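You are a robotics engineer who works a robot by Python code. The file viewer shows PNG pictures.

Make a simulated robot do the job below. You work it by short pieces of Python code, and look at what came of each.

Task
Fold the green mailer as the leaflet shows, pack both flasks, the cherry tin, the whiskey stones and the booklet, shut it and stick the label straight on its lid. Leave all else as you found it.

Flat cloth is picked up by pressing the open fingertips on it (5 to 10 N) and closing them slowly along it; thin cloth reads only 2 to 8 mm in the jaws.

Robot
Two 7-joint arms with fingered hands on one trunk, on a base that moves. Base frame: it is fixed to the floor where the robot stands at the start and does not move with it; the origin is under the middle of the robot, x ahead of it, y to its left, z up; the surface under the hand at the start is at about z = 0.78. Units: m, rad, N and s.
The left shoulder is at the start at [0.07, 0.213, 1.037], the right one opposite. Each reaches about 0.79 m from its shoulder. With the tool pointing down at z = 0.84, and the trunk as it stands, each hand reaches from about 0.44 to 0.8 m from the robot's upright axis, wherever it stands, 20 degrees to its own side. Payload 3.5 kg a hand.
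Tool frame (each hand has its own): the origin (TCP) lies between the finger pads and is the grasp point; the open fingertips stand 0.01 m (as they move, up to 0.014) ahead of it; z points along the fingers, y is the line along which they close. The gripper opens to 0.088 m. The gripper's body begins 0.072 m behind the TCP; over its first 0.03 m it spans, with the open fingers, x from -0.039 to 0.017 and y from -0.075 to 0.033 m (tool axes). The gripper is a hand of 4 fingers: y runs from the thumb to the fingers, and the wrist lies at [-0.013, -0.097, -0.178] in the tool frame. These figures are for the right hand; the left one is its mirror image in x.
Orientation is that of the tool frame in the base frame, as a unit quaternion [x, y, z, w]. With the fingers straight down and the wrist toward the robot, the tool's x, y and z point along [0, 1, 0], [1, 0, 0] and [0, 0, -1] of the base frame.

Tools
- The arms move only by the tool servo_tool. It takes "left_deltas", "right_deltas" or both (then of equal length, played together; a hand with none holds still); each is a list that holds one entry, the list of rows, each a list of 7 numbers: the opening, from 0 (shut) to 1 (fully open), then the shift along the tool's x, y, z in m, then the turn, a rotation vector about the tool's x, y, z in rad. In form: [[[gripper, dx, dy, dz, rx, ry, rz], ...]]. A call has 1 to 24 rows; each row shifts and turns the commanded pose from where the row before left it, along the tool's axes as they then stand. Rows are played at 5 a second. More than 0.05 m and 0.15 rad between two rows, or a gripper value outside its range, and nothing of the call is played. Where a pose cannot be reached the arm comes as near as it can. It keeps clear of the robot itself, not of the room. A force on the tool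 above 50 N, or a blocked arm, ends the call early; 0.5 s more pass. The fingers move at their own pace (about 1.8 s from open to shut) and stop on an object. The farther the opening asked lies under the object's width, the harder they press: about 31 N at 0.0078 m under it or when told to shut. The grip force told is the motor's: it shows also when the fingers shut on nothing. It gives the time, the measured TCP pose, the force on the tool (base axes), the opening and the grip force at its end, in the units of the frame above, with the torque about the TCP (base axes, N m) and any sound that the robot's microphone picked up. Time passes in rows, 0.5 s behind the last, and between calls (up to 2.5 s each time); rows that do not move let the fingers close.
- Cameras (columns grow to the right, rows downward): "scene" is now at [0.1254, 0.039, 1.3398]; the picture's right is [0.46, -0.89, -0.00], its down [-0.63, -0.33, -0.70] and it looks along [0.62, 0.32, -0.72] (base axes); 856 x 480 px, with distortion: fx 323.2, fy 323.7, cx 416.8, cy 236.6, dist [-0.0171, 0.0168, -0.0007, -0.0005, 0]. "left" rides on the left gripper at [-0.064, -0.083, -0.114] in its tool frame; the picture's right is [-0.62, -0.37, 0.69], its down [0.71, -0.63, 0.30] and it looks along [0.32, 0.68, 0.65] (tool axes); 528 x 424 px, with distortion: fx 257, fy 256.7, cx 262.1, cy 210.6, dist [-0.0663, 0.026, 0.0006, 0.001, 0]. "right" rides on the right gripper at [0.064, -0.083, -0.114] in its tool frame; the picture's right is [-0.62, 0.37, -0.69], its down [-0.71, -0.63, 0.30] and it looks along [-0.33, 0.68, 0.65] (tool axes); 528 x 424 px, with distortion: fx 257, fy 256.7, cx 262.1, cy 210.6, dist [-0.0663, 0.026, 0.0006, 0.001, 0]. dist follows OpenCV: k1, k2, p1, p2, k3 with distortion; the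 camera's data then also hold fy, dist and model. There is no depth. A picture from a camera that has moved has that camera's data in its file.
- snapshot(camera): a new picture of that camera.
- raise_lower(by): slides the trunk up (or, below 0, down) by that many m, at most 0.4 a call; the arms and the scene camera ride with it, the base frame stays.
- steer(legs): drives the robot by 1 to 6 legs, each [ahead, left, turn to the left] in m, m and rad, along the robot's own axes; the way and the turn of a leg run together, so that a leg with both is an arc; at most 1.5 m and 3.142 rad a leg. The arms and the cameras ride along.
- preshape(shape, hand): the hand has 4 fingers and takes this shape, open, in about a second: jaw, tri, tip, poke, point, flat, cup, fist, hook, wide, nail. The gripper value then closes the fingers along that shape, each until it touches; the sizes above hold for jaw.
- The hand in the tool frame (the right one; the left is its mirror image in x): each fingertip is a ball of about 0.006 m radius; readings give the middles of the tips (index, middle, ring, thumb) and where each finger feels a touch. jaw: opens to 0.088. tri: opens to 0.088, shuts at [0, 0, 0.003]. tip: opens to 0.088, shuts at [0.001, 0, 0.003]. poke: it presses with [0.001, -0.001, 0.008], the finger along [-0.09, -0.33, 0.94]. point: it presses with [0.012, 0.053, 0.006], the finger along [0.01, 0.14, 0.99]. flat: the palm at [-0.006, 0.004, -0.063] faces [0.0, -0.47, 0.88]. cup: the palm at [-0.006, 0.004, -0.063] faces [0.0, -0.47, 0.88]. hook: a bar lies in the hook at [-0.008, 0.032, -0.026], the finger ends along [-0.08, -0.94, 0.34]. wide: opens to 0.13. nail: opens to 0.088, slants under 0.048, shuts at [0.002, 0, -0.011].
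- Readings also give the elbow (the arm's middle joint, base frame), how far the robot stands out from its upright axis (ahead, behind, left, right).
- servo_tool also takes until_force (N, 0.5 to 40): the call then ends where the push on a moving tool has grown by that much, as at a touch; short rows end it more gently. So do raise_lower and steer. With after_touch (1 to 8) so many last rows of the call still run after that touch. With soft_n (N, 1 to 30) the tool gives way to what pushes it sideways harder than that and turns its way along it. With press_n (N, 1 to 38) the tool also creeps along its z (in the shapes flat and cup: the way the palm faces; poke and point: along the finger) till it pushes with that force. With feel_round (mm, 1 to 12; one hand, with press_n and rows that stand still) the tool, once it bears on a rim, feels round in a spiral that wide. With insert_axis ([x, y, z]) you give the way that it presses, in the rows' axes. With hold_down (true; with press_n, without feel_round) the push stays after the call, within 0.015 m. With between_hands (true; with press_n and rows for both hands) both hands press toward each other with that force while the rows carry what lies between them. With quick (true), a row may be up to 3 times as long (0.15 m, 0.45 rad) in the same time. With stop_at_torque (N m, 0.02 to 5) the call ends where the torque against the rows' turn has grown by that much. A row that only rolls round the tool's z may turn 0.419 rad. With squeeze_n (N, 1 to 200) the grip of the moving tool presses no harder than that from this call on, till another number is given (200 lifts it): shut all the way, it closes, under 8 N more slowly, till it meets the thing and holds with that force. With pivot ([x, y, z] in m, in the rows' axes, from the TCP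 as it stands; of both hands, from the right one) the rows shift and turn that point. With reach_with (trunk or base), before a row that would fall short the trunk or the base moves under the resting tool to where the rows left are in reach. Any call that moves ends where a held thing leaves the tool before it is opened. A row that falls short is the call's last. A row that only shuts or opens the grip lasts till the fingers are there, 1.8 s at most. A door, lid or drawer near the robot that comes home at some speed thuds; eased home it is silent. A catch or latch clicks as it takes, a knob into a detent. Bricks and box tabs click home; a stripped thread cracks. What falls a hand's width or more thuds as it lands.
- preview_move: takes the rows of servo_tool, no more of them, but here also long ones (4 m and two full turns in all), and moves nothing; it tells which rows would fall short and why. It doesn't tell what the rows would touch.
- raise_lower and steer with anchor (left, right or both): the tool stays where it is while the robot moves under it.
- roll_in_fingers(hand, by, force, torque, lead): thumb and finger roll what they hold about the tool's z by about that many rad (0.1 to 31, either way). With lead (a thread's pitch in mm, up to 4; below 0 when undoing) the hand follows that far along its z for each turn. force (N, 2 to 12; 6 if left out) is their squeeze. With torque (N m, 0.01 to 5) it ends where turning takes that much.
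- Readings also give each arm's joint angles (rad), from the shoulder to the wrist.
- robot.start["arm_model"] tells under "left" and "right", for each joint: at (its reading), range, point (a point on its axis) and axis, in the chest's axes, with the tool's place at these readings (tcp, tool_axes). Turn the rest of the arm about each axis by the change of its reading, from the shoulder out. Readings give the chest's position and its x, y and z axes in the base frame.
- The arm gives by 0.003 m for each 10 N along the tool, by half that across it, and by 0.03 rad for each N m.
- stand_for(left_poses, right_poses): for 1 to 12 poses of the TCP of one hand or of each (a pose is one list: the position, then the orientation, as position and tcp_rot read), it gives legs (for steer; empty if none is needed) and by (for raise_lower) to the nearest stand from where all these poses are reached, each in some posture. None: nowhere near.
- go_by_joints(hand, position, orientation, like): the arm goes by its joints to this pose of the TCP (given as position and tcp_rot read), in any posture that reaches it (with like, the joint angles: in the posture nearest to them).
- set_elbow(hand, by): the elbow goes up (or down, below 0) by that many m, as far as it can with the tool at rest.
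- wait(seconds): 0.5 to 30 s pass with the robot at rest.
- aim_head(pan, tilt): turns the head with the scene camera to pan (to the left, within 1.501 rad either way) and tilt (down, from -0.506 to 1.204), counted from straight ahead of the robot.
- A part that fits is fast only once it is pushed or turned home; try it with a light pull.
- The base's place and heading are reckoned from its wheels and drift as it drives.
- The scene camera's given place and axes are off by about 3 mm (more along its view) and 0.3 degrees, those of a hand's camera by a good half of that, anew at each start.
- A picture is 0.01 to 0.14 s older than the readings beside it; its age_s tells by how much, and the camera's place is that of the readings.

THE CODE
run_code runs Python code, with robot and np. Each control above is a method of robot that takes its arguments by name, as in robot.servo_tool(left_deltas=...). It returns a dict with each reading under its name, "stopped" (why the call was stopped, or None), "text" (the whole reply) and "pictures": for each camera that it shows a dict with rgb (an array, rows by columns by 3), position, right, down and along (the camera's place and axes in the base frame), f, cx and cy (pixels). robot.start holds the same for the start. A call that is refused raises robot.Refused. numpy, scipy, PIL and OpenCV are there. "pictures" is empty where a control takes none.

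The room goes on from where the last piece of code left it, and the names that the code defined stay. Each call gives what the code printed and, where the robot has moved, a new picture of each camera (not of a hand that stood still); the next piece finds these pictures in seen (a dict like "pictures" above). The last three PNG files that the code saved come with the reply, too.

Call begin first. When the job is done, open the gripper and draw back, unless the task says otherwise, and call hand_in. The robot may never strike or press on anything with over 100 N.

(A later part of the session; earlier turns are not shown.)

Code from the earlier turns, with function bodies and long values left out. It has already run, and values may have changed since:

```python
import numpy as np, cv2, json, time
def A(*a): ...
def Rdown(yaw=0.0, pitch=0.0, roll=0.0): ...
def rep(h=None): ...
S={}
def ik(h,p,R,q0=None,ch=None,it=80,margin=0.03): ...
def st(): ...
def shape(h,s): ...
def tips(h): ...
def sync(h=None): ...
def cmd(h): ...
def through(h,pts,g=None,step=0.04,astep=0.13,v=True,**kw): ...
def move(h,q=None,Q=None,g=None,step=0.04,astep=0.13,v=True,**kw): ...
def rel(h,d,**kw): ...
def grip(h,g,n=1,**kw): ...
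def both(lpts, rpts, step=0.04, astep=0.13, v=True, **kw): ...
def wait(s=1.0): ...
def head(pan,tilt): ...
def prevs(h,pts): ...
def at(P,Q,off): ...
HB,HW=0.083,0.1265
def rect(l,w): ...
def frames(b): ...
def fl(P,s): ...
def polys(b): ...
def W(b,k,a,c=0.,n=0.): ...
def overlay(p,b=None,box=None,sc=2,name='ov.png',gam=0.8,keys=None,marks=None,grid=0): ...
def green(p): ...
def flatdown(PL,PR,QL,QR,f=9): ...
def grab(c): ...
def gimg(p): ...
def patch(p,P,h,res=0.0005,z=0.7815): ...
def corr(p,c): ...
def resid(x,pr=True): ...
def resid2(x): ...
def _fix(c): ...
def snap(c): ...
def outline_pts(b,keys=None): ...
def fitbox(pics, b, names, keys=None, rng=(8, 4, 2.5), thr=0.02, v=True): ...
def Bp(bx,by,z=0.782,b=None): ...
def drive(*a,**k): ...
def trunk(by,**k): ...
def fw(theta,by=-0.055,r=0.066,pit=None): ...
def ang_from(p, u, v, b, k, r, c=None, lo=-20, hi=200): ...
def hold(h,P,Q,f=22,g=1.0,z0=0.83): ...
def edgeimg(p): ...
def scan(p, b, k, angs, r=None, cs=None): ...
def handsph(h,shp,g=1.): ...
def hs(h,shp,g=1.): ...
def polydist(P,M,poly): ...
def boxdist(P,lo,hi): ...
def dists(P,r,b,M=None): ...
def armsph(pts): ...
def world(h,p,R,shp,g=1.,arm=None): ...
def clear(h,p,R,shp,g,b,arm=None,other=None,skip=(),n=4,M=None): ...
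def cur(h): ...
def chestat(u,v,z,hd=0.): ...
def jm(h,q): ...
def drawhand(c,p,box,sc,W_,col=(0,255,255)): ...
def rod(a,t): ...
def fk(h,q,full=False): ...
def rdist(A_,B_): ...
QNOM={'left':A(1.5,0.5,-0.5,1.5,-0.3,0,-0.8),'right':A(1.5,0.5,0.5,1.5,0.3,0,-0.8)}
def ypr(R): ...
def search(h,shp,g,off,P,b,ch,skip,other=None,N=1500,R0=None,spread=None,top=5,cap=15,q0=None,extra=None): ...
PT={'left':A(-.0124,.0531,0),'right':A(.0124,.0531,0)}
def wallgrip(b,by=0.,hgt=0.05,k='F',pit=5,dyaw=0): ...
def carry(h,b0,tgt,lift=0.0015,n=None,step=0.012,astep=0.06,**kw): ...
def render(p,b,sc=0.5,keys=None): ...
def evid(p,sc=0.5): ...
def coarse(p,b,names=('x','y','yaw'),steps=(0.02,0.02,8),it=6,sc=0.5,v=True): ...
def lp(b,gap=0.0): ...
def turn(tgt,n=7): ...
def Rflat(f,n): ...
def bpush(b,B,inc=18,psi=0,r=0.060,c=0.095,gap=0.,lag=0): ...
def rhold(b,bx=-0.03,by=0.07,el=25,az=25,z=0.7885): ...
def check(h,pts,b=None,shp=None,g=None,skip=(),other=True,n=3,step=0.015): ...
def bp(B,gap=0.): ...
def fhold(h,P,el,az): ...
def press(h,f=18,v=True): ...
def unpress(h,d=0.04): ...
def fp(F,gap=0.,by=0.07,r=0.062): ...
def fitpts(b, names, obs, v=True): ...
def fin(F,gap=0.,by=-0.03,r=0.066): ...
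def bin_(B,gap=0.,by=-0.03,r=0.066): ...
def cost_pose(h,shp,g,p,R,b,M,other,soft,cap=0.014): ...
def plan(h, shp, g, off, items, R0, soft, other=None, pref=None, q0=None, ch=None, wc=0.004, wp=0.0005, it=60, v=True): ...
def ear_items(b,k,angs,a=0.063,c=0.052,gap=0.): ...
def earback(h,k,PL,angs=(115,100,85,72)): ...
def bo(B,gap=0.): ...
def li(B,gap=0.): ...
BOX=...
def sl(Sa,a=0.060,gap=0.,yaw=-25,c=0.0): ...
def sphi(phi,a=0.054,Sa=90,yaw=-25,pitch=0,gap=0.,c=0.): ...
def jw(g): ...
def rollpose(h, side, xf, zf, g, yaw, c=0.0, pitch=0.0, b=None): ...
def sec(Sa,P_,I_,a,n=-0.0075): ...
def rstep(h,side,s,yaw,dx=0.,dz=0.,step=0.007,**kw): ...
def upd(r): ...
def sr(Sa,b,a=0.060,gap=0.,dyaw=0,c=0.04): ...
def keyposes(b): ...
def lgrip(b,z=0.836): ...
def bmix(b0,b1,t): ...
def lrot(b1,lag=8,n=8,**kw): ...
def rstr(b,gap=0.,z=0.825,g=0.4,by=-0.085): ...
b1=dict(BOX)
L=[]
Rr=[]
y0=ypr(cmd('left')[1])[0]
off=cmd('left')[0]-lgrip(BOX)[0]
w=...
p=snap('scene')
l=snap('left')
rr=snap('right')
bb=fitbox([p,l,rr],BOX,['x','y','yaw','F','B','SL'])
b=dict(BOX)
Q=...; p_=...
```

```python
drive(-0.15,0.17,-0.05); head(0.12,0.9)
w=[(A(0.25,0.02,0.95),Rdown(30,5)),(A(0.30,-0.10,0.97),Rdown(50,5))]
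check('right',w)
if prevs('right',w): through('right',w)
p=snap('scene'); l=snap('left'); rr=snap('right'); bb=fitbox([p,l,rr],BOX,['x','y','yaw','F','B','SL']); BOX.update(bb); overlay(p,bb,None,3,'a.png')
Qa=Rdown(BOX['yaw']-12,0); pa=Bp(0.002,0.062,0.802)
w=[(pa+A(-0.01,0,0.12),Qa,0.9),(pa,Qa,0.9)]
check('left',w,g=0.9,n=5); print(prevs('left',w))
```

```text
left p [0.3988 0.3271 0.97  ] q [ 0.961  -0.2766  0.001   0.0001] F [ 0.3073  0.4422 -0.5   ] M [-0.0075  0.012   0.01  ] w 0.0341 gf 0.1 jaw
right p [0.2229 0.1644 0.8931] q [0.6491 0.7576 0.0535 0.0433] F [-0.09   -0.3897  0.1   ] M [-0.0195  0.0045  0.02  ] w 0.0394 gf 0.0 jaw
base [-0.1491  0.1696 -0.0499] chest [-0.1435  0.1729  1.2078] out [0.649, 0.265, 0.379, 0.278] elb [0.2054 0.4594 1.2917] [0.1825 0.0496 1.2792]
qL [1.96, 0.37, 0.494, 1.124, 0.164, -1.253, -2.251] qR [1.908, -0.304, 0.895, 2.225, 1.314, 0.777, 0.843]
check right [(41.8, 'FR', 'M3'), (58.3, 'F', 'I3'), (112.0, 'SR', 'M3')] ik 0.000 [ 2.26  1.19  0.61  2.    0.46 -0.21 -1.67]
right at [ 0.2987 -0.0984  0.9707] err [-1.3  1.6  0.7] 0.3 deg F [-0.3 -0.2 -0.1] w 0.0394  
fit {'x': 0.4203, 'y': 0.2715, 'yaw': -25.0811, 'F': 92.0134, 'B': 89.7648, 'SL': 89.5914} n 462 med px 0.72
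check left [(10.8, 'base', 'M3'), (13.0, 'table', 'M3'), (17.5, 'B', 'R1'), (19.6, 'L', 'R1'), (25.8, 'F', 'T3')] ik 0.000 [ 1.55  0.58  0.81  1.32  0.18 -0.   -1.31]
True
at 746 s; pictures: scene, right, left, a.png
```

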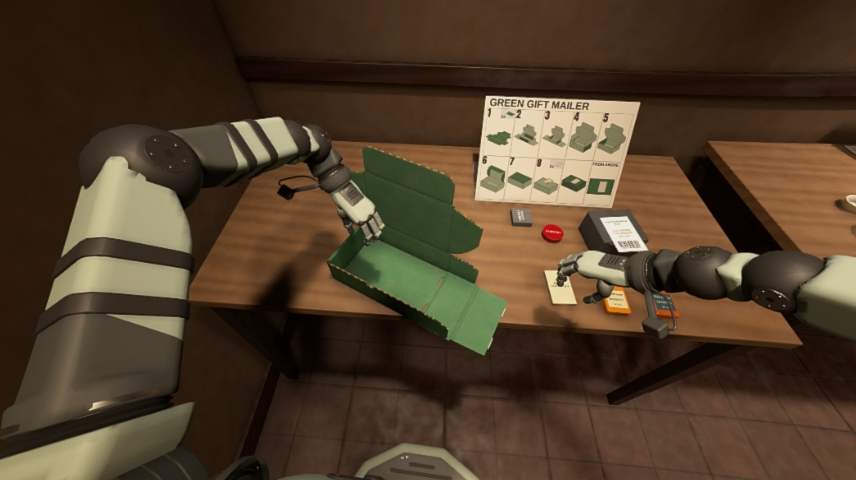

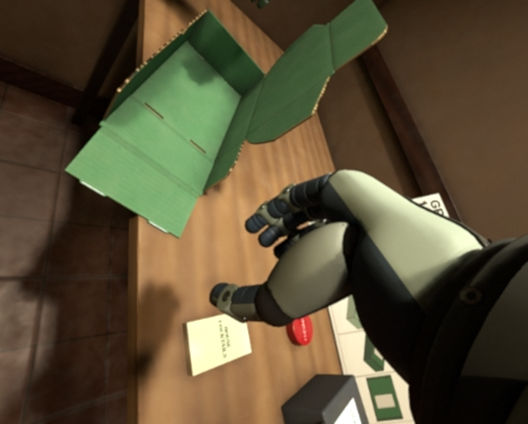

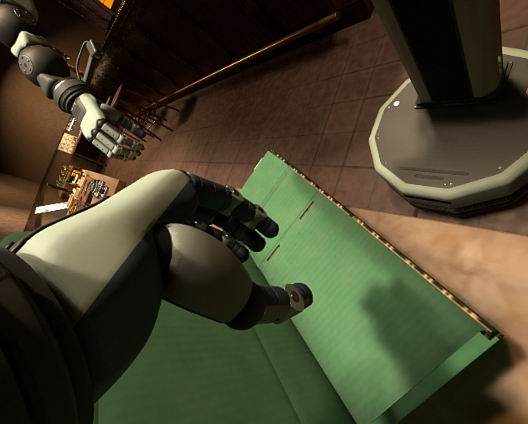

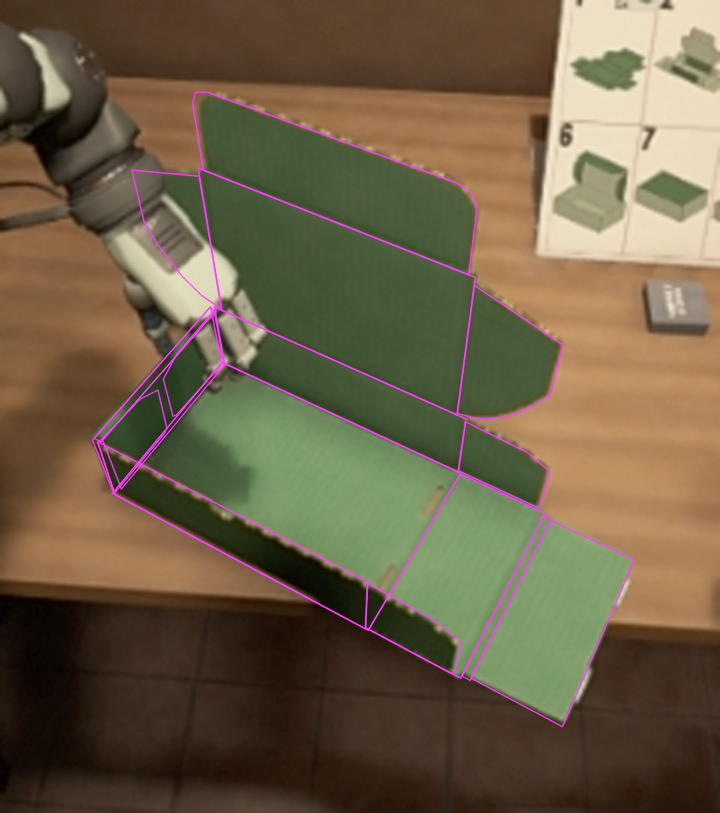

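```python
through('left',w[:1]); through('left',w[1:],step=0.025); press('left',19)
shape('right','point'); sync('right')
oth=cur('left'); y=BOX['yaw']
angs=[0,15,30,45,60,75,90,105,118,130]
softF=[('FR',['I3','I2'],0.0),('BR',['I3','I2','I1'],0.006),('base',['I3'],0.01)]
print('FR'); PF=plan('right','point',1.0,PT['right'],ear_items(BOX,'FR',angs),Rdown(y+70,12),softF,other=oth,pref=Rdown(y+80,12),q0=QNOM['right'])
print('BR'); softB=[('BR',['I3','I2'],0.0),('FR',['I3','I2','I1'],0.006)]
b2=dict(BOX); b2['FR']=0
PB=plan('right','point',1.0,PT['right'],ear_items(b2,'BR',angs),Rdown(y+100,35),softB,other=oth,pref=Rdown(y+90,20),q0=QNOM['right'])
```

```text
left at [0.4384 0.327  0.9223] err [0.1 0.2 0.3] 0.4 deg F [-0.9  0.6 -0.1] w 0.0803  
left at [0.448  0.3283 0.8028] err [-0.3  1.5  0.8] 0.4 deg F [ 0.1 -0.  -0.9] w 0.0803  
   >> stopped in row 5 (left hand) : the force on the tool changed by as much as was asked; the commanded pose now lies on the row's line, as far along as the tool got
left at [0.4507 0.3264 0.7913] err [1.3 1.1 9.6] 1.6 deg F [-3.1  1.1 17.1] w 0.08 T {'M': [0.4916, 0.3042, 0.7829], 'T': [0.4138, 0.3547, 0.7817]} 
FR
0 [54. 11. -3.] [(17.9, 'FR', 'T3'), (45.3, 'SR', 'I3')] [(-0.8, 'FR', 'I3')] ik 0.000 (0.42, 4)
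1 [54. 12. -3.] [(18.8, 'FR', 'I1'), (44.4, 'SR', 'I3')] [(-0.7, 'FR', 'I3')] ik 0.000 (0.47, 4)
2 [54. 12. -3.] [(19.5, 'FR', 'I1'), (43.9, 'SR', 'I3')] [(-0.6, 'FR', 'I3')] ik 0.000 (0.53, 4)
3 [54. 12. -3.] [(20.0, 'FR', 'I1'), (43.4, 'SR', 'I3')] [(-0.5, 'FR', 'I3')] ik 0.000 (0.59, 4)
4 [54. 12. -3.] [(20.0, 'FR', 'I1'), (43.0, 'SR', 'I3')] [(-0.4, 'FR', 'I3')] ik 0.000 (0.64, 4)
5 [54. 12. -3.] [(19.4, 'FR', 'I1'), (42.7, 'SR', 'I3')] [(-0.3, 'FR', 'I3')] ik 0.000 (0.7, 4)
6 [54. 12. -3.] [(18.3, 'FR', 'I1'), (42.6, 'SR', 'I3')] [(-0.2, 'FR', 'I3')] ik 0.000 (0.74, 4)
7 [54. 12. -3.] [(17.0, 'FR', 'I1'), (44.0, 'SR', 'I3')] [(-0.1, 'FR', 'I3')] ik 0.000 (0.78, 2)
8 [54. 12. -3.] [(15.6, 'FR', 'I1'), (42.3, 'F', 'T3')] [(-0.1, 'FR', 'I3')] ik 0.000 (0.74, 2)
9 [54. 12. -3.] [(14.1, 'FR', 'I1'), (33.8, 'F', 'T2')] [(-0.0, 'FR', 'I3')] ik 0.000 (0.71, 2)
BR
0 [65. 20.  0.] [(14.2, 'BR', 'T3'), (43.1, 'LR', 'I2')] [(0.0, 'BR', 'I3')] ik 0.000 (0.92, 2)
1 [65. 20.  0.] [(17.3, 'BR', 'T3'), (42.2, 'LR', 'I1')] [(0.0, 'BR', 'I3')] ik 0.000 (0.93, 2)
2 [65. 20.  0.] [(21.1, 'BR', 'T3'), (43.0, 'LR', 'I1')] [(-0.0, 'BR', 'I3')] ik 0.000 (0.94, 2)
3 [65. 20.  0.] [(22.4, 'BR', 'I1'), (40.4, 'LR', 'palm')] [(-0.1, 'BR', 'I3')] ik 0.000 (0.93, 2)
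4 [65. 20.  0.] [(22.7, 'BR', 'I1'), (32.3, 'LR', 'palm')] [(-0.1, 'BR', 'I3')] ik 0.000 (0.91, 2)
5 [65. 20.  0.] [(22.2, 'BR', 'I1'), (25.7, 'LR', 'palm')] [(-0.2, 'BR', 'I3')] ik 0.000 (0.88, 2)
6 [65. 20.  0.] [(20.1, 'LR', 'palm'), (20.8, 'BR', 'I1')] [(-0.3, 'BR', 'I3')] ik 0.000 (0.84, 2)
7 [65. 20.  0.] [(15.5, 'LR', 'palm'), (19.1, 'BR', 'I1')] [(-0.4, 'BR', 'I3')] ik 0.000 (0.8, 2)
8 [65. 21. -1.] [(13.4, 'LR', 'palm'), (18.0, 'BR', 'I1')] [(-0.5, 'BR', 'I3')] ik 0.000 (0.78, 2)
9 [62. 20. -4.] [(13.1, 'LR', 'palm'), (13.6, 'BR', 'R1')] [(-0.6, 'BR', 'I3')] ik 0.000 (0.76, 2)
at 756 s; pictures: scene, right, left
```

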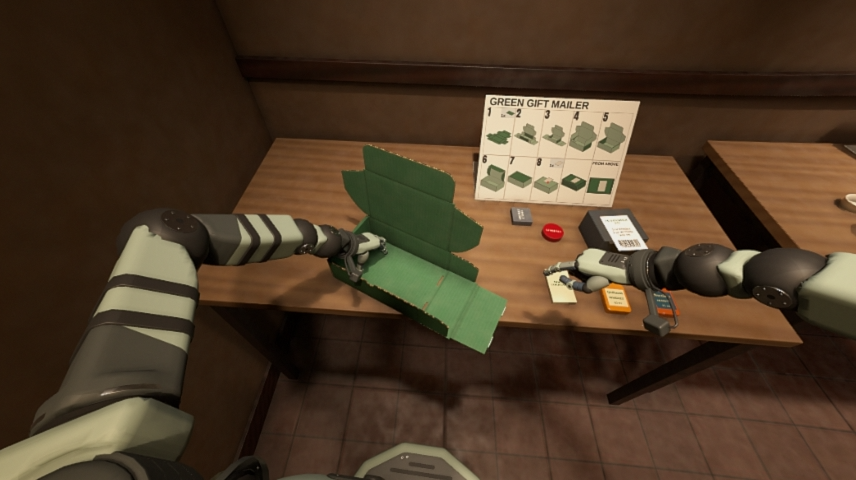

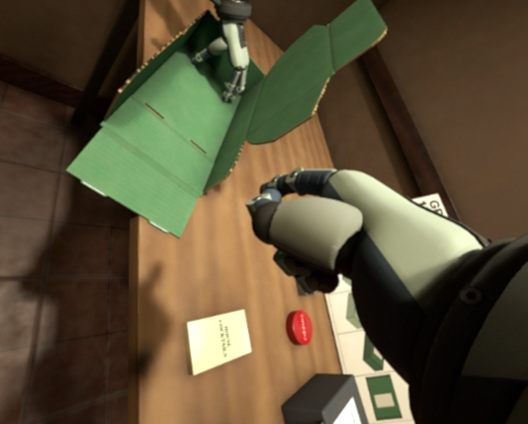

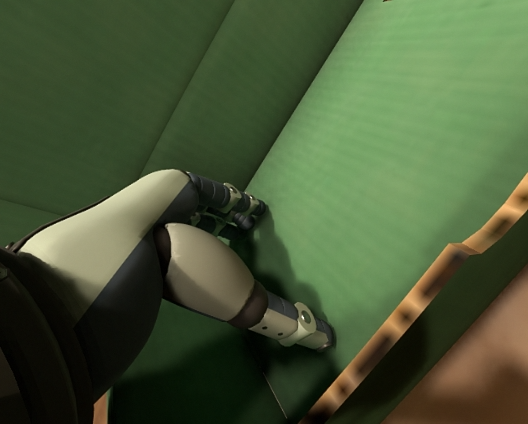

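```python
QF=PF[0][1]; pg=at(ear_items(BOX,'FR',[0],gap=0.015)[0][0],QF,PT['right'])
ap=[(pg+A(0,-0.02,0.08),QF),(pg,QF)]
check('right',ap)
arc=[(at(P,QF,PT['right']),QF) for P,_ in ear_items(BOX,'FR',[0,10,20,30,40,50,60,70,80,90,100,110,120,126,131])]
if prevs('right',ap+arc):
    through('right',ap)
    through('right',arc[:7],step=0.008); through('right',arc[7:],step=0.008); wait(0.5)
    bb=dict(BOX); bb['FR']=131; p=snap('scene'); overlay(p,bb,(380,230,540,380),5,'b.png',marks=tips('right')[:1])
    back=[(at(P,QF,PT['right']),QF) for P,_ in ear_items(BOX,'FR',[115,100,85,70])]
    through('right',back,step=0.012); rel('right',[0,-0.01,0.05])
BOX['FR']=88
p=snap('scene'); rr=snap('right'); bb=fitbox([p,rr],BOX,['x','y','yaw','F','B','FR']); overlay(p,bb,(380,230,540,380),5,'a.png'); overlay(rr,bb,(0,0,528,424),2,'c.png')
```

```text
check right [(13.3, 'FR', 'I3'), (49.4, 'SR', 'I3'), (56.7, 'IR', 'I3')] ik 0.000 [ 1.6   0.61  0.56  2.13 -0.31  0.54 -1.77]
right at [0.2276 0.0948 0.8243] err [ 0.6 -1.5  0.5] 0.2 deg F [-0.7  1.1 -0.1] w 0.0805  
right at [0.3045 0.087  0.8215] err [ 0.6 -1.6  0.3] 0.1 deg F [-0.4 -0.  -0.2] w 0.0805 T {'I': [0.3313, 0.1394, 0.8276]} 
right at [0.3369 0.1546 0.8203] err [ 1.  -0.3 -0.9] 0.3 deg F [-1.  -1.8 -0.2] w 0.0805 T {'I': [0.357, 0.2095, 0.8263]} 
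right at [0.3141 0.0935 0.8223] err [ 1.  -1.3  1.3] 0.1 deg F [ 0.2 -0.3 -1.1] w 0.0805  
right at [0.3146 0.0839 0.8708] err [ 1.5 -0.9 -0.2] 0.1 deg F [ 1.7  0.3 -0.3] w 0.0805  
fit {'x': 0.4212, 'y': 0.2704, 'yaw': -25.3589, 'F': 88.0969, 'B': 89.9885, 'FR': 88.0} n 318 med px 0.82
at 769 s; pictures: scene, right, b.png, a.png, c.png
```

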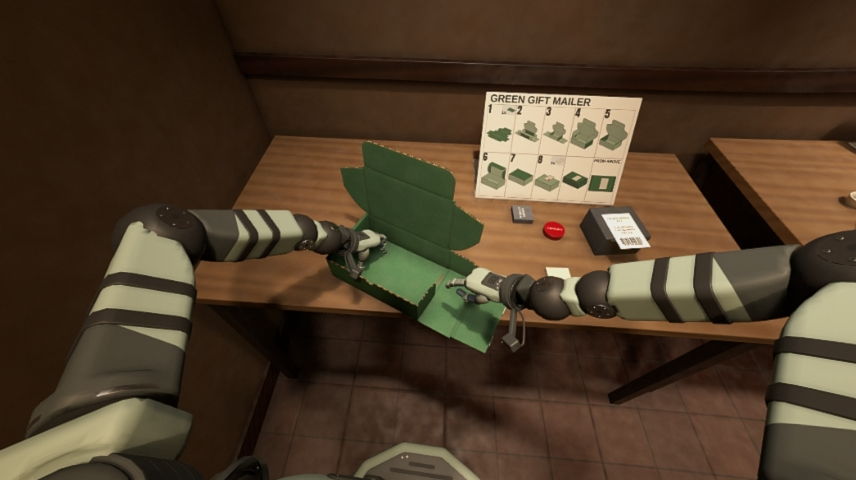

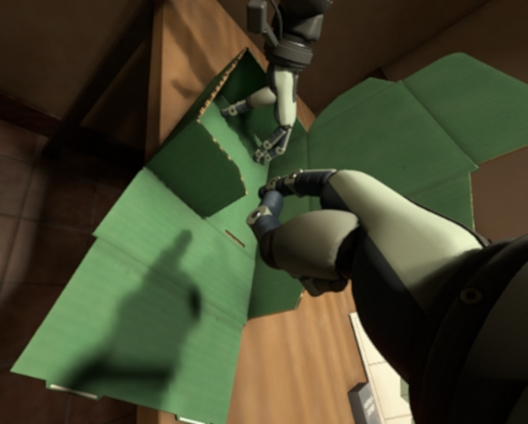

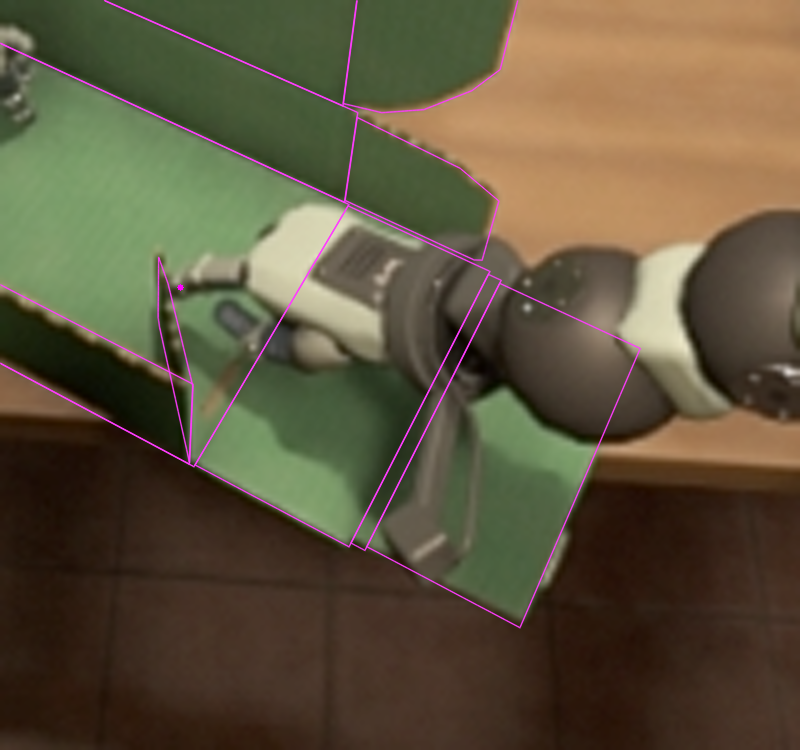

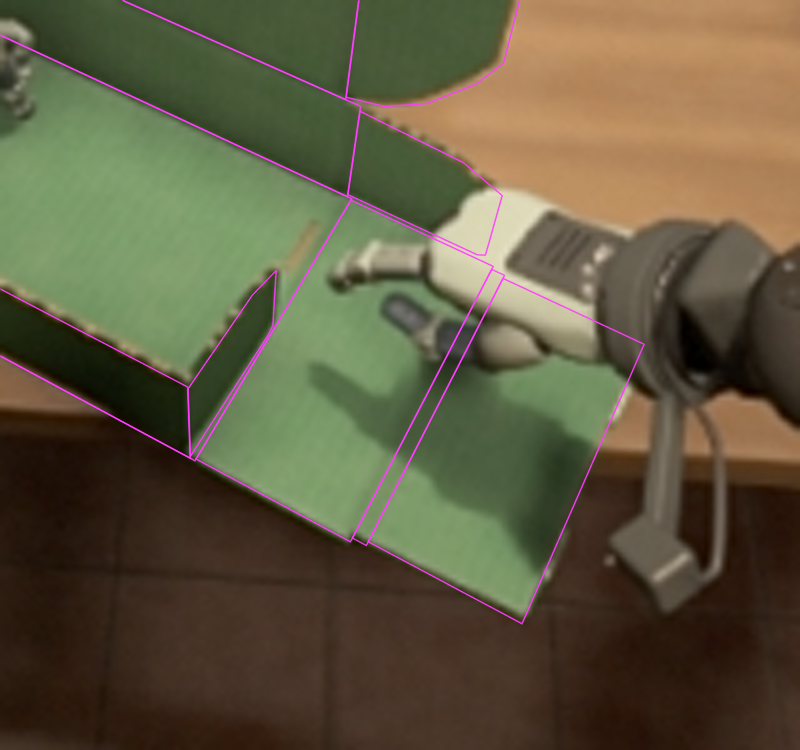

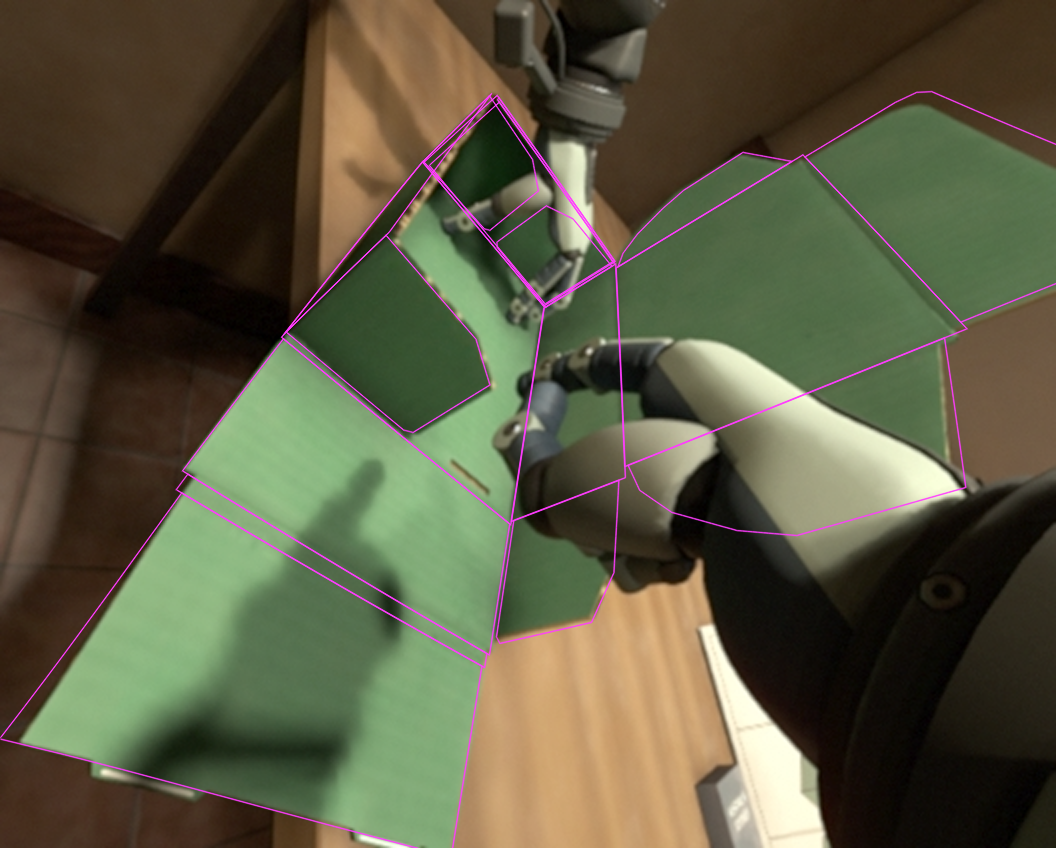

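```python
BOX.update(x=bb['x'],y=bb['y'],yaw=bb['yaw'],F=89,B=90)
QB=Rdown(65,22,0); QB2=Rdown(63,22,-3)
f=lambda P,Q=QB:(at(P,Q,PT['right']),Q)
ap=[f(Bp(0.0,-0.235,0.88)),f(Bp(0.108,-0.235,0.85)),f(Bp(0.106,-0.19,0.833)),f(ear_items(BOX,'BR',[0],gap=0.003)[0][0])]
check('right',ap,n=4,skip=[('BR',['I3'])])
A_=[0,10,20,30,40,50,60,70,80,90,100,110,120,126,131]
arc=[f(P,QB if t<115 else QB2) for t,(P,_) in zip(A_,ear_items(BOX,'BR',A_))]
for t,(pp,QQ) in list(zip(A_,arc))[::3]+[(131,arc[-1])]:
    b_=dict(BOX); b_['BR']=t; print(t,clear('right',pp,QQ,'point',1,b_,other=cur('left'),skip=[('BR',['I3'])],n=3))
if prevs('right',ap+arc):
    through('right',ap[:2]); through('right',ap[2:],step=0.012)
    through('right',arc[:7],step=0.008); through('right',arc[7:],step=0.008); wait(0.5)
    bb=dict(BOX); bb['BR']=131; p=snap('scene'); overlay(p,bb,(380,200,540,350),5,'b.png',marks=tips('right')[:1])
    back=[f(P) for P,_ in ear_items(BOX,'BR',[115,100,85,70])]
    through('right',back,step=0.012); through('right',[f(Bp(0.0,-0.2,0.87))])
BOX['BR']=88
p=snap('scene'); rr=snap('right'); bb=fitbox([p,rr],BOX,['x','y','yaw','F','B']); overlay(p,bb,(380,200,540,350),5,'a.png'); overlay(rr,bb,(0,0,528,424),2,'c.png')
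```

```text
check right [(3.5, 'BR', 'I2'), (44.6, 'LR', 'I2'), (46.0, 'SR', 'I3'), (47.0, 'table', 'I3')] ik 0.000 [ 1.44  0.56  0.7   1.12 -0.44 -0.5  -1.57]
0 [(0.6, 'BR', 'I2'), (44.0, 'LR', 'I2'), (45.4, 'SR', 'I3')]
30 [(3.1, 'BR', 'I2'), (44.4, 'LR', 'I1'), (44.8, 'SR', 'I3')]
60 [(4.5, 'BR', 'I2'), (35.3, 'LR', 'palm'), (44.8, 'SR', 'I3')]
90 [(4.4, 'BR', 'I2'), (20.5, 'FR', 'I3'), (21.8, 'LR', 'palm')]
120 [(3.4, 'BR', 'I2'), (15.8, 'LR', 'palm'), (21.4, 'FR', 'T3')]
131 [(2.6, 'BR', 'I2'), (9.1, 'LR', 'palm'), (13.1, 'B', 'R1')]
right at [ 0.4093 -0.0398  0.8305] err [ 0.8 -1.8  0.4] 0.2 deg F [-0.4 -0.1 -0.1] w 0.0805  
right at [0.4161 0.0089 0.8124] err [ 0.7 -2.9 -0.7] 0.2 deg F [-0.1 -1.1  0. ] w 0.0805  
right at [0.3736 0.0601 0.8131] err [ 2.3 -1.  -0. ] 0.1 deg F [ 0.2 -1.6  0.5] w 0.0805 T {'I': [0.3816, 0.1152, 0.8294]} 
right at [0.3996 0.1269 0.8139] err [-0.5 -1.2  0.2] 0.2 deg F [-1.5 -0.4 -0.7] w 0.0001 T {'I': [0.4182, 0.182, 0.8323]} 
right at [0.3723 0.0699 0.8137] err [ 2.2 -2.2  0.6] 0.1 deg F [-1.1 -0.5 -0.4] w 0.0807  
right at [0.3271 0.0365 0.8495] err [ 1.2 -3.3 -0.6] 0.3 deg F [0.  0.2 0. ] w 0.0807  
fit {'x': 0.4225, 'y': 0.2724, 'yaw': -25.2406, 'F': 91.2615, 'B': 89.7462} n 371 med px 0.96
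at 782 s; pictures: scene, right, b.png, a.png, c.png
```

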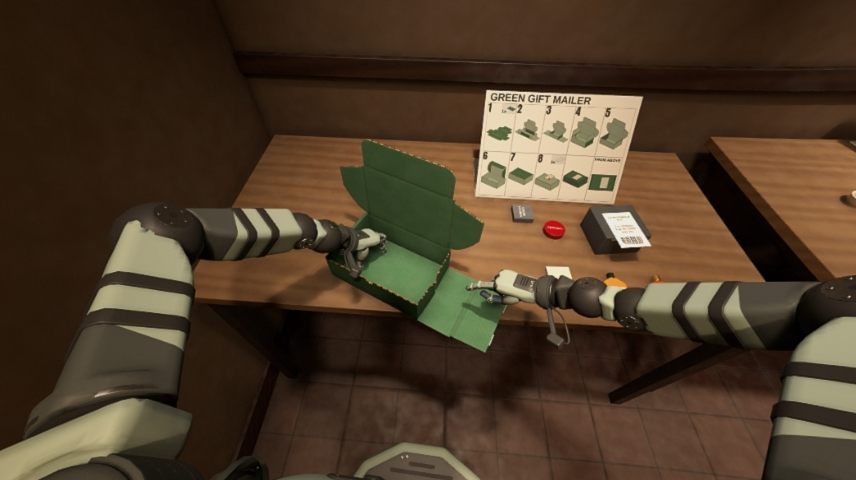

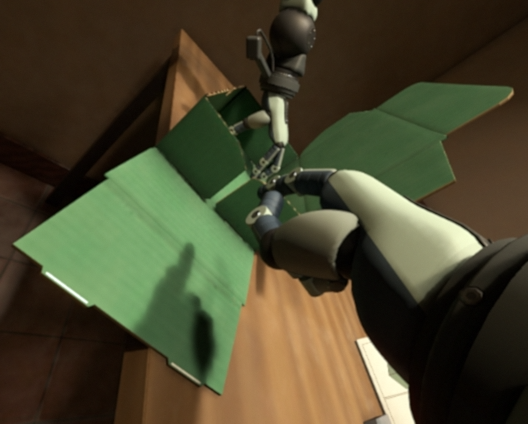

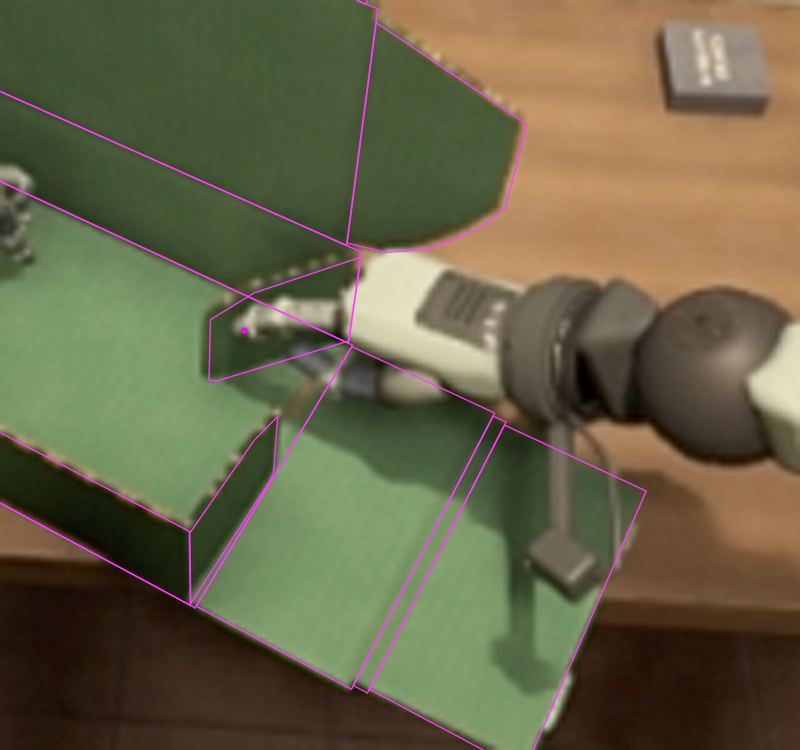

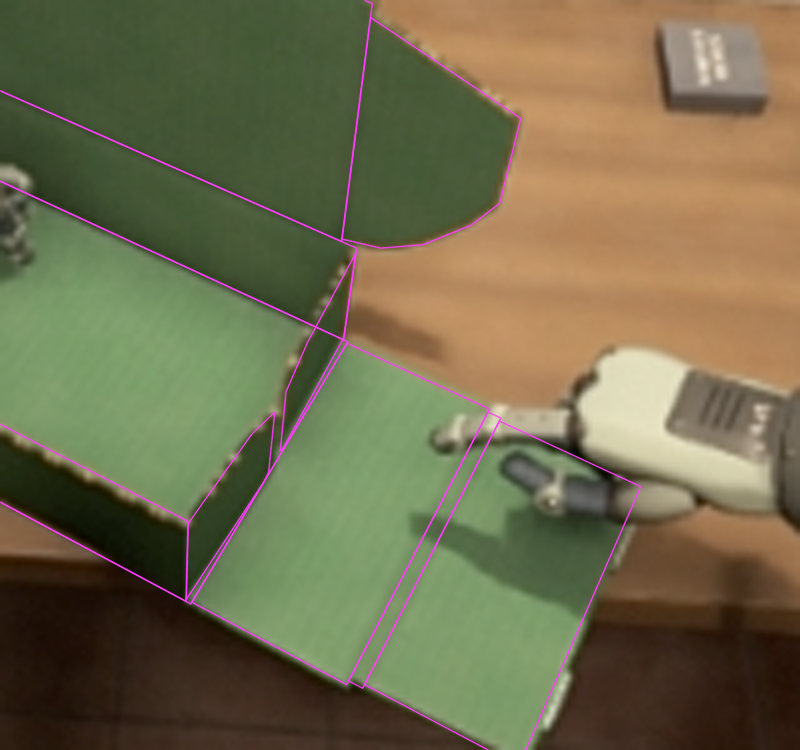

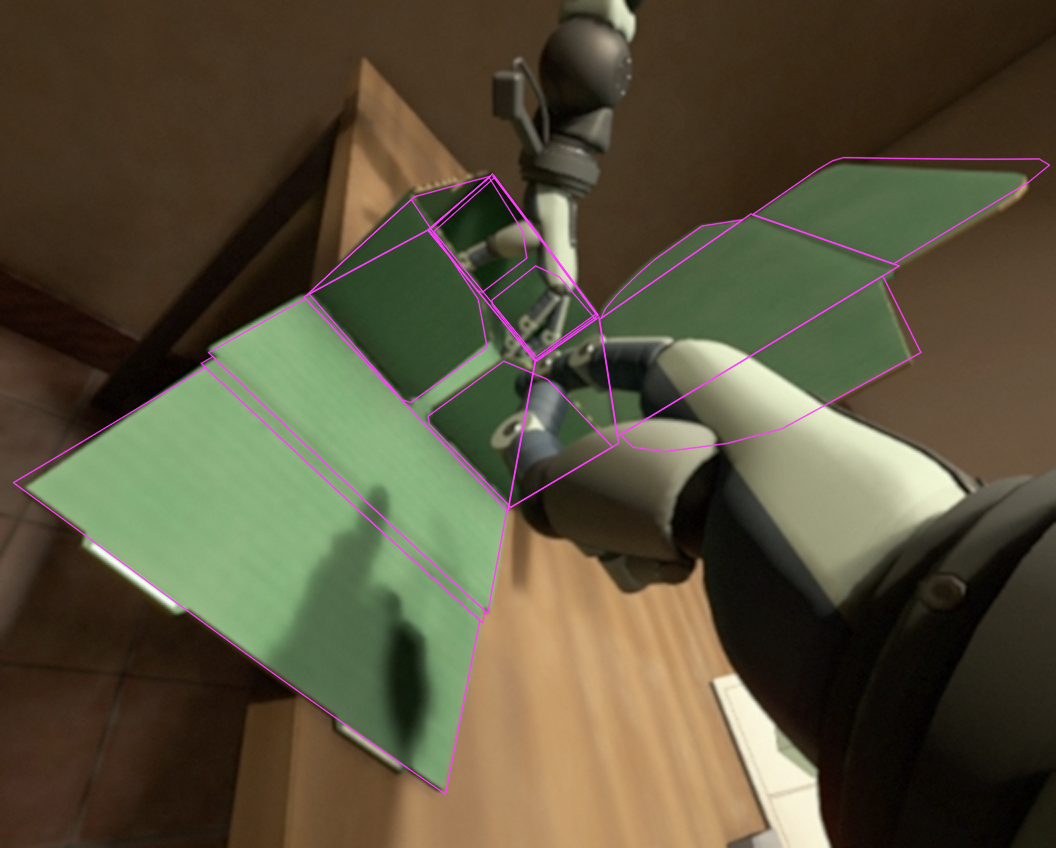

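```python
BOX.update(x=0.4215,y=0.2712,yaw=-25.3,F=90,B=89.9)
move('right',A(0.28,-0.03,0.90),Rdown(60,20)); shape('right','nail'); sync('right'); grip('right',0.5,n=5)
CC=-0.04
p0,Q0=sr(0,BOX,0.0665,0.003,dyaw=-5,c=CC); out=frames(BOX)['IR'][:3,0]
pts=[(p0+out*0.033+A(0,0,0.06),Q0),(p0+out*0.033,Q0),(p0,Q0)]
check('right',pts,skip=[('IR',['T3'])],n=4)
arc=[sr(Sa,BOX,a,dyaw=-5,c=CC) for Sa,a in ((5,0.065),(12,0.064),(25,0.062),(35,0.06),(45,0.058),(55,0.056),(65,0.055),(75,0.054),(85,0.054),(92,0.054))]
if prevs('right',pts+arc):
    through('right',pts[:1]); through('right',pts[1:2],step=0.015)
p=snap('scene'); overlay(p,BOX,(400,250,580,400),5,'a.png',marks=tips('right'))
rr=snap('right'); overlay(rr,BOX,(0,0,528,424),2,'b.png',marks=tips('right')); print(tips('right'))
```

```text
right at [ 0.2812 -0.0333  0.8978] err [ 1.2 -3.3 -2.2] 0.3 deg F [ 0.4 -0.3  0.3] w 0.0807  
check right [(4.0, 'IR', 'T2'), (17.7, 'table', 'I3'), (18.7, 'SR', 'I3'), (86.5, 'FR', 'I2')] ik 0.000 [ 1.39  0.67  0.55  1.7  -0.63 -0.01 -1.86]
right at [0.267  0.0342 0.8342] err [-0.7  2.3  1. ] 0.5 deg F [-0.5  0.2 -0.7] w 0.0444  
right at [0.2677 0.0341 0.776 ] err [0.  2.2 2.8] 0.4 deg F [ 0.1  0.5 -1.3] w 0.0444  
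[[0.277  0.0525 0.7981]
 [0.2648 0.0128 0.81  ]
 [0.2729 0.0006 0.816 ]
 [0.2511 0.0073 0.7734]]
at 789 s; pictures: scene, right, a.png, b.png
```

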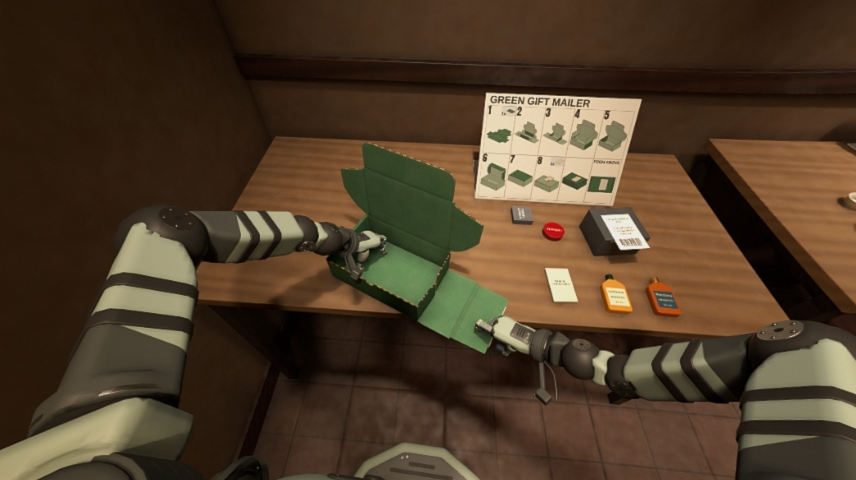

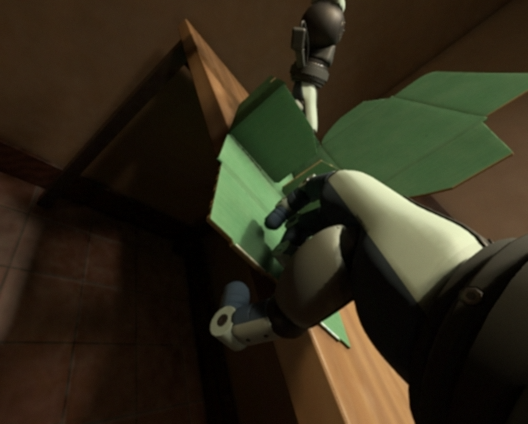

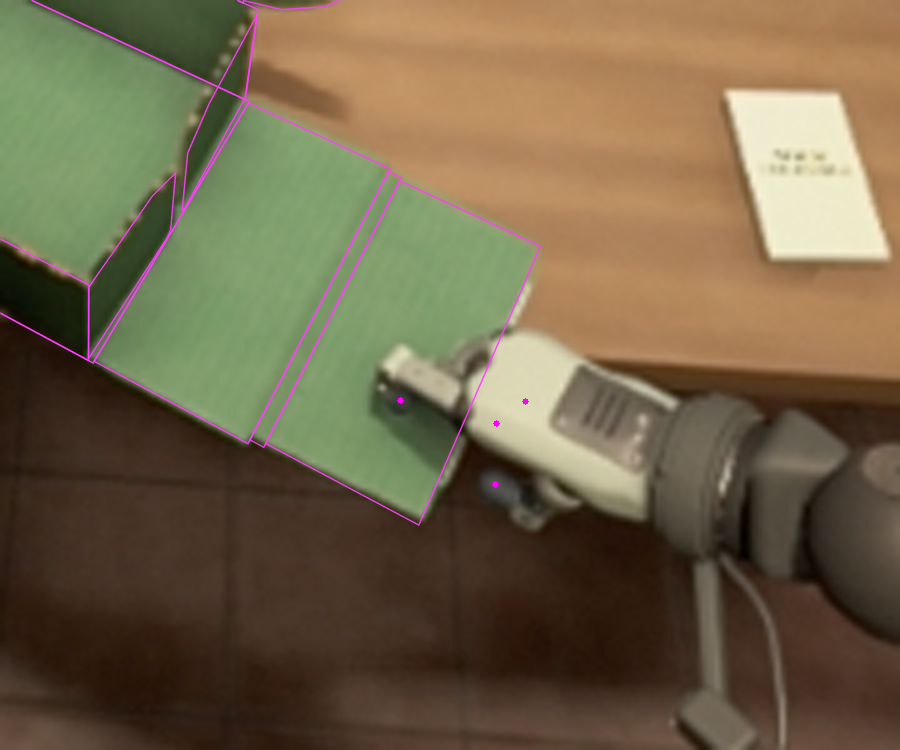

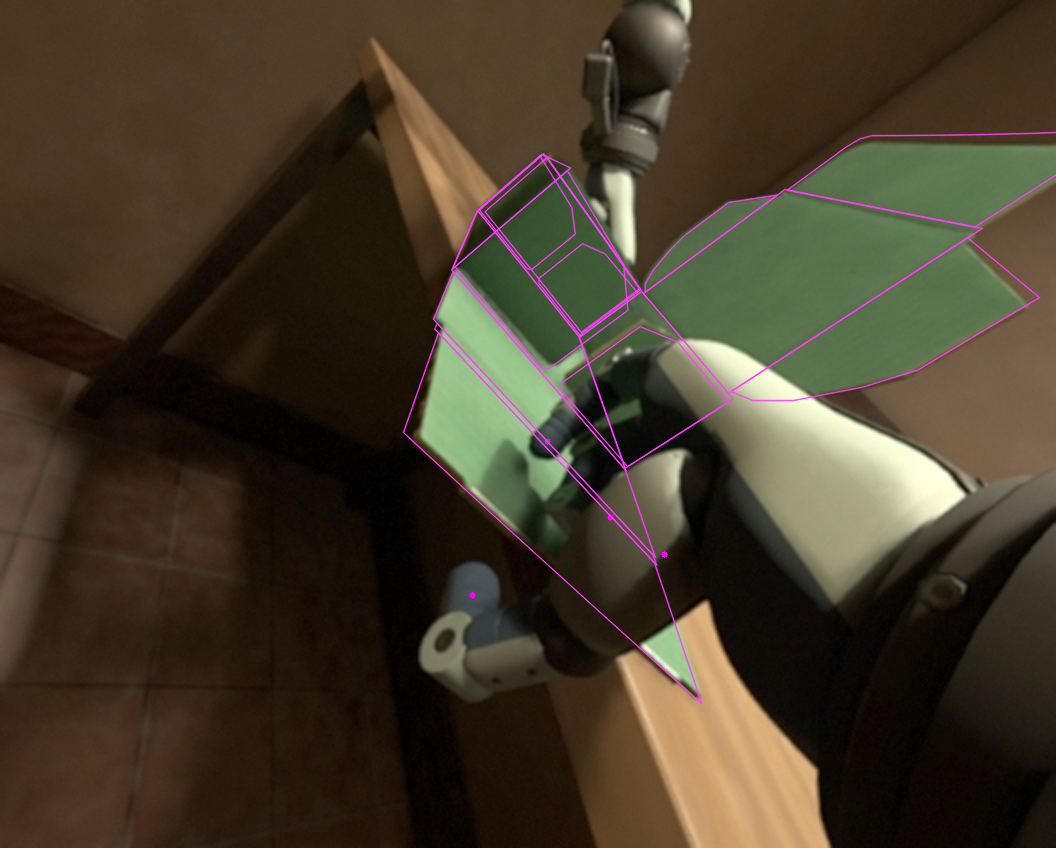

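```python
rel('right',[0,0,-0.003],v=False)
r=move('right',p0+A(0,0,-0.003),Q0,step=0.006,until_force=3)
if not r['stopped']:
    for w_ in arc[:7]:
        through('right',[w_],step=0.009)
        if np.linalg.norm(S['right_contact_force'])>7: break
bb=dict(BOX); bb.update(SR=58,PR=8,IR=7)
p=snap('scene'); rr=snap('right')
overlay(p,bb,(380,200,560,380),5,'a.png',marks=tips('right'))
overlay(rr,bb,(0,0,528,424),2,'b.png',marks=tips('right')); rep('left')
```

```text
right at [0.2822 0.0633 0.7718] err [0.4 1.6 1.6] 0.4 deg F [ 0.4 -1.4  0.9] w 0.0444 T {'T': [0.2617, 0.0245, 0.7807]} 
right at [0.2823 0.0662 0.791 ] err [-0.1  3.2  2.1] 0.5 deg F [-0.6 -0.1  0.2] w 0.0443 T {'T': [0.263, 0.0273, 0.7995]} 
right at [0.2833 0.0669 0.8081] err [-0.3  1.3  1.8] 0.3 deg F [-0.6  0.2  0.5] w 0.0446 T {'T': [0.2645, 0.0287, 0.818]} 
right at [0.2887 0.0763 0.8377] err [0.3 0.7 0.8] 0.4 deg F [-1.6 -0.3 -0.4] w 0.0437 T {'T': [0.2749, 0.0525, 0.8433]} 
right at [0.2955 0.0881 0.8587] err [1.4 0.3 1. ] 0.3 deg F [-0.8 -0.6 -1.1] w 0.0437 T {'T': [0.2815, 0.0641, 0.8643]} 
right at [0.3009 0.1037 0.8764] err [-0.4  0.7  0.9] 0.4 deg F [-0.6 -1.6 -0.3] w 0.045 T {'T': [0.2855, 0.0806, 0.8827]} 
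right at [0.3095 0.1223 0.8911] err [-0.1  1.7  1.6] 0.6 deg F [-1.1 -0.   0. ] w 0.0441 T {'T': [0.2961, 0.1016, 0.8987]} 
right at [0.3205 0.1423 0.901 ] err [1.9 2.7 0.8] 0.6 deg F [-0.5 -0.4  0.2] w 0.0439 T {'T': [0.3066, 0.1217, 0.9105]} 
left p [0.4507 0.3252 0.7915] q [0.8952 0.4455 0.0054 0.0056] F [ 0.2624  0.2473 14.6   ] M [-0.1035 -0.1814  0.01  ] w 0.0785 gf 0.8 jaw
at 799 s; pictures: scene, right, a.png, b.png
```

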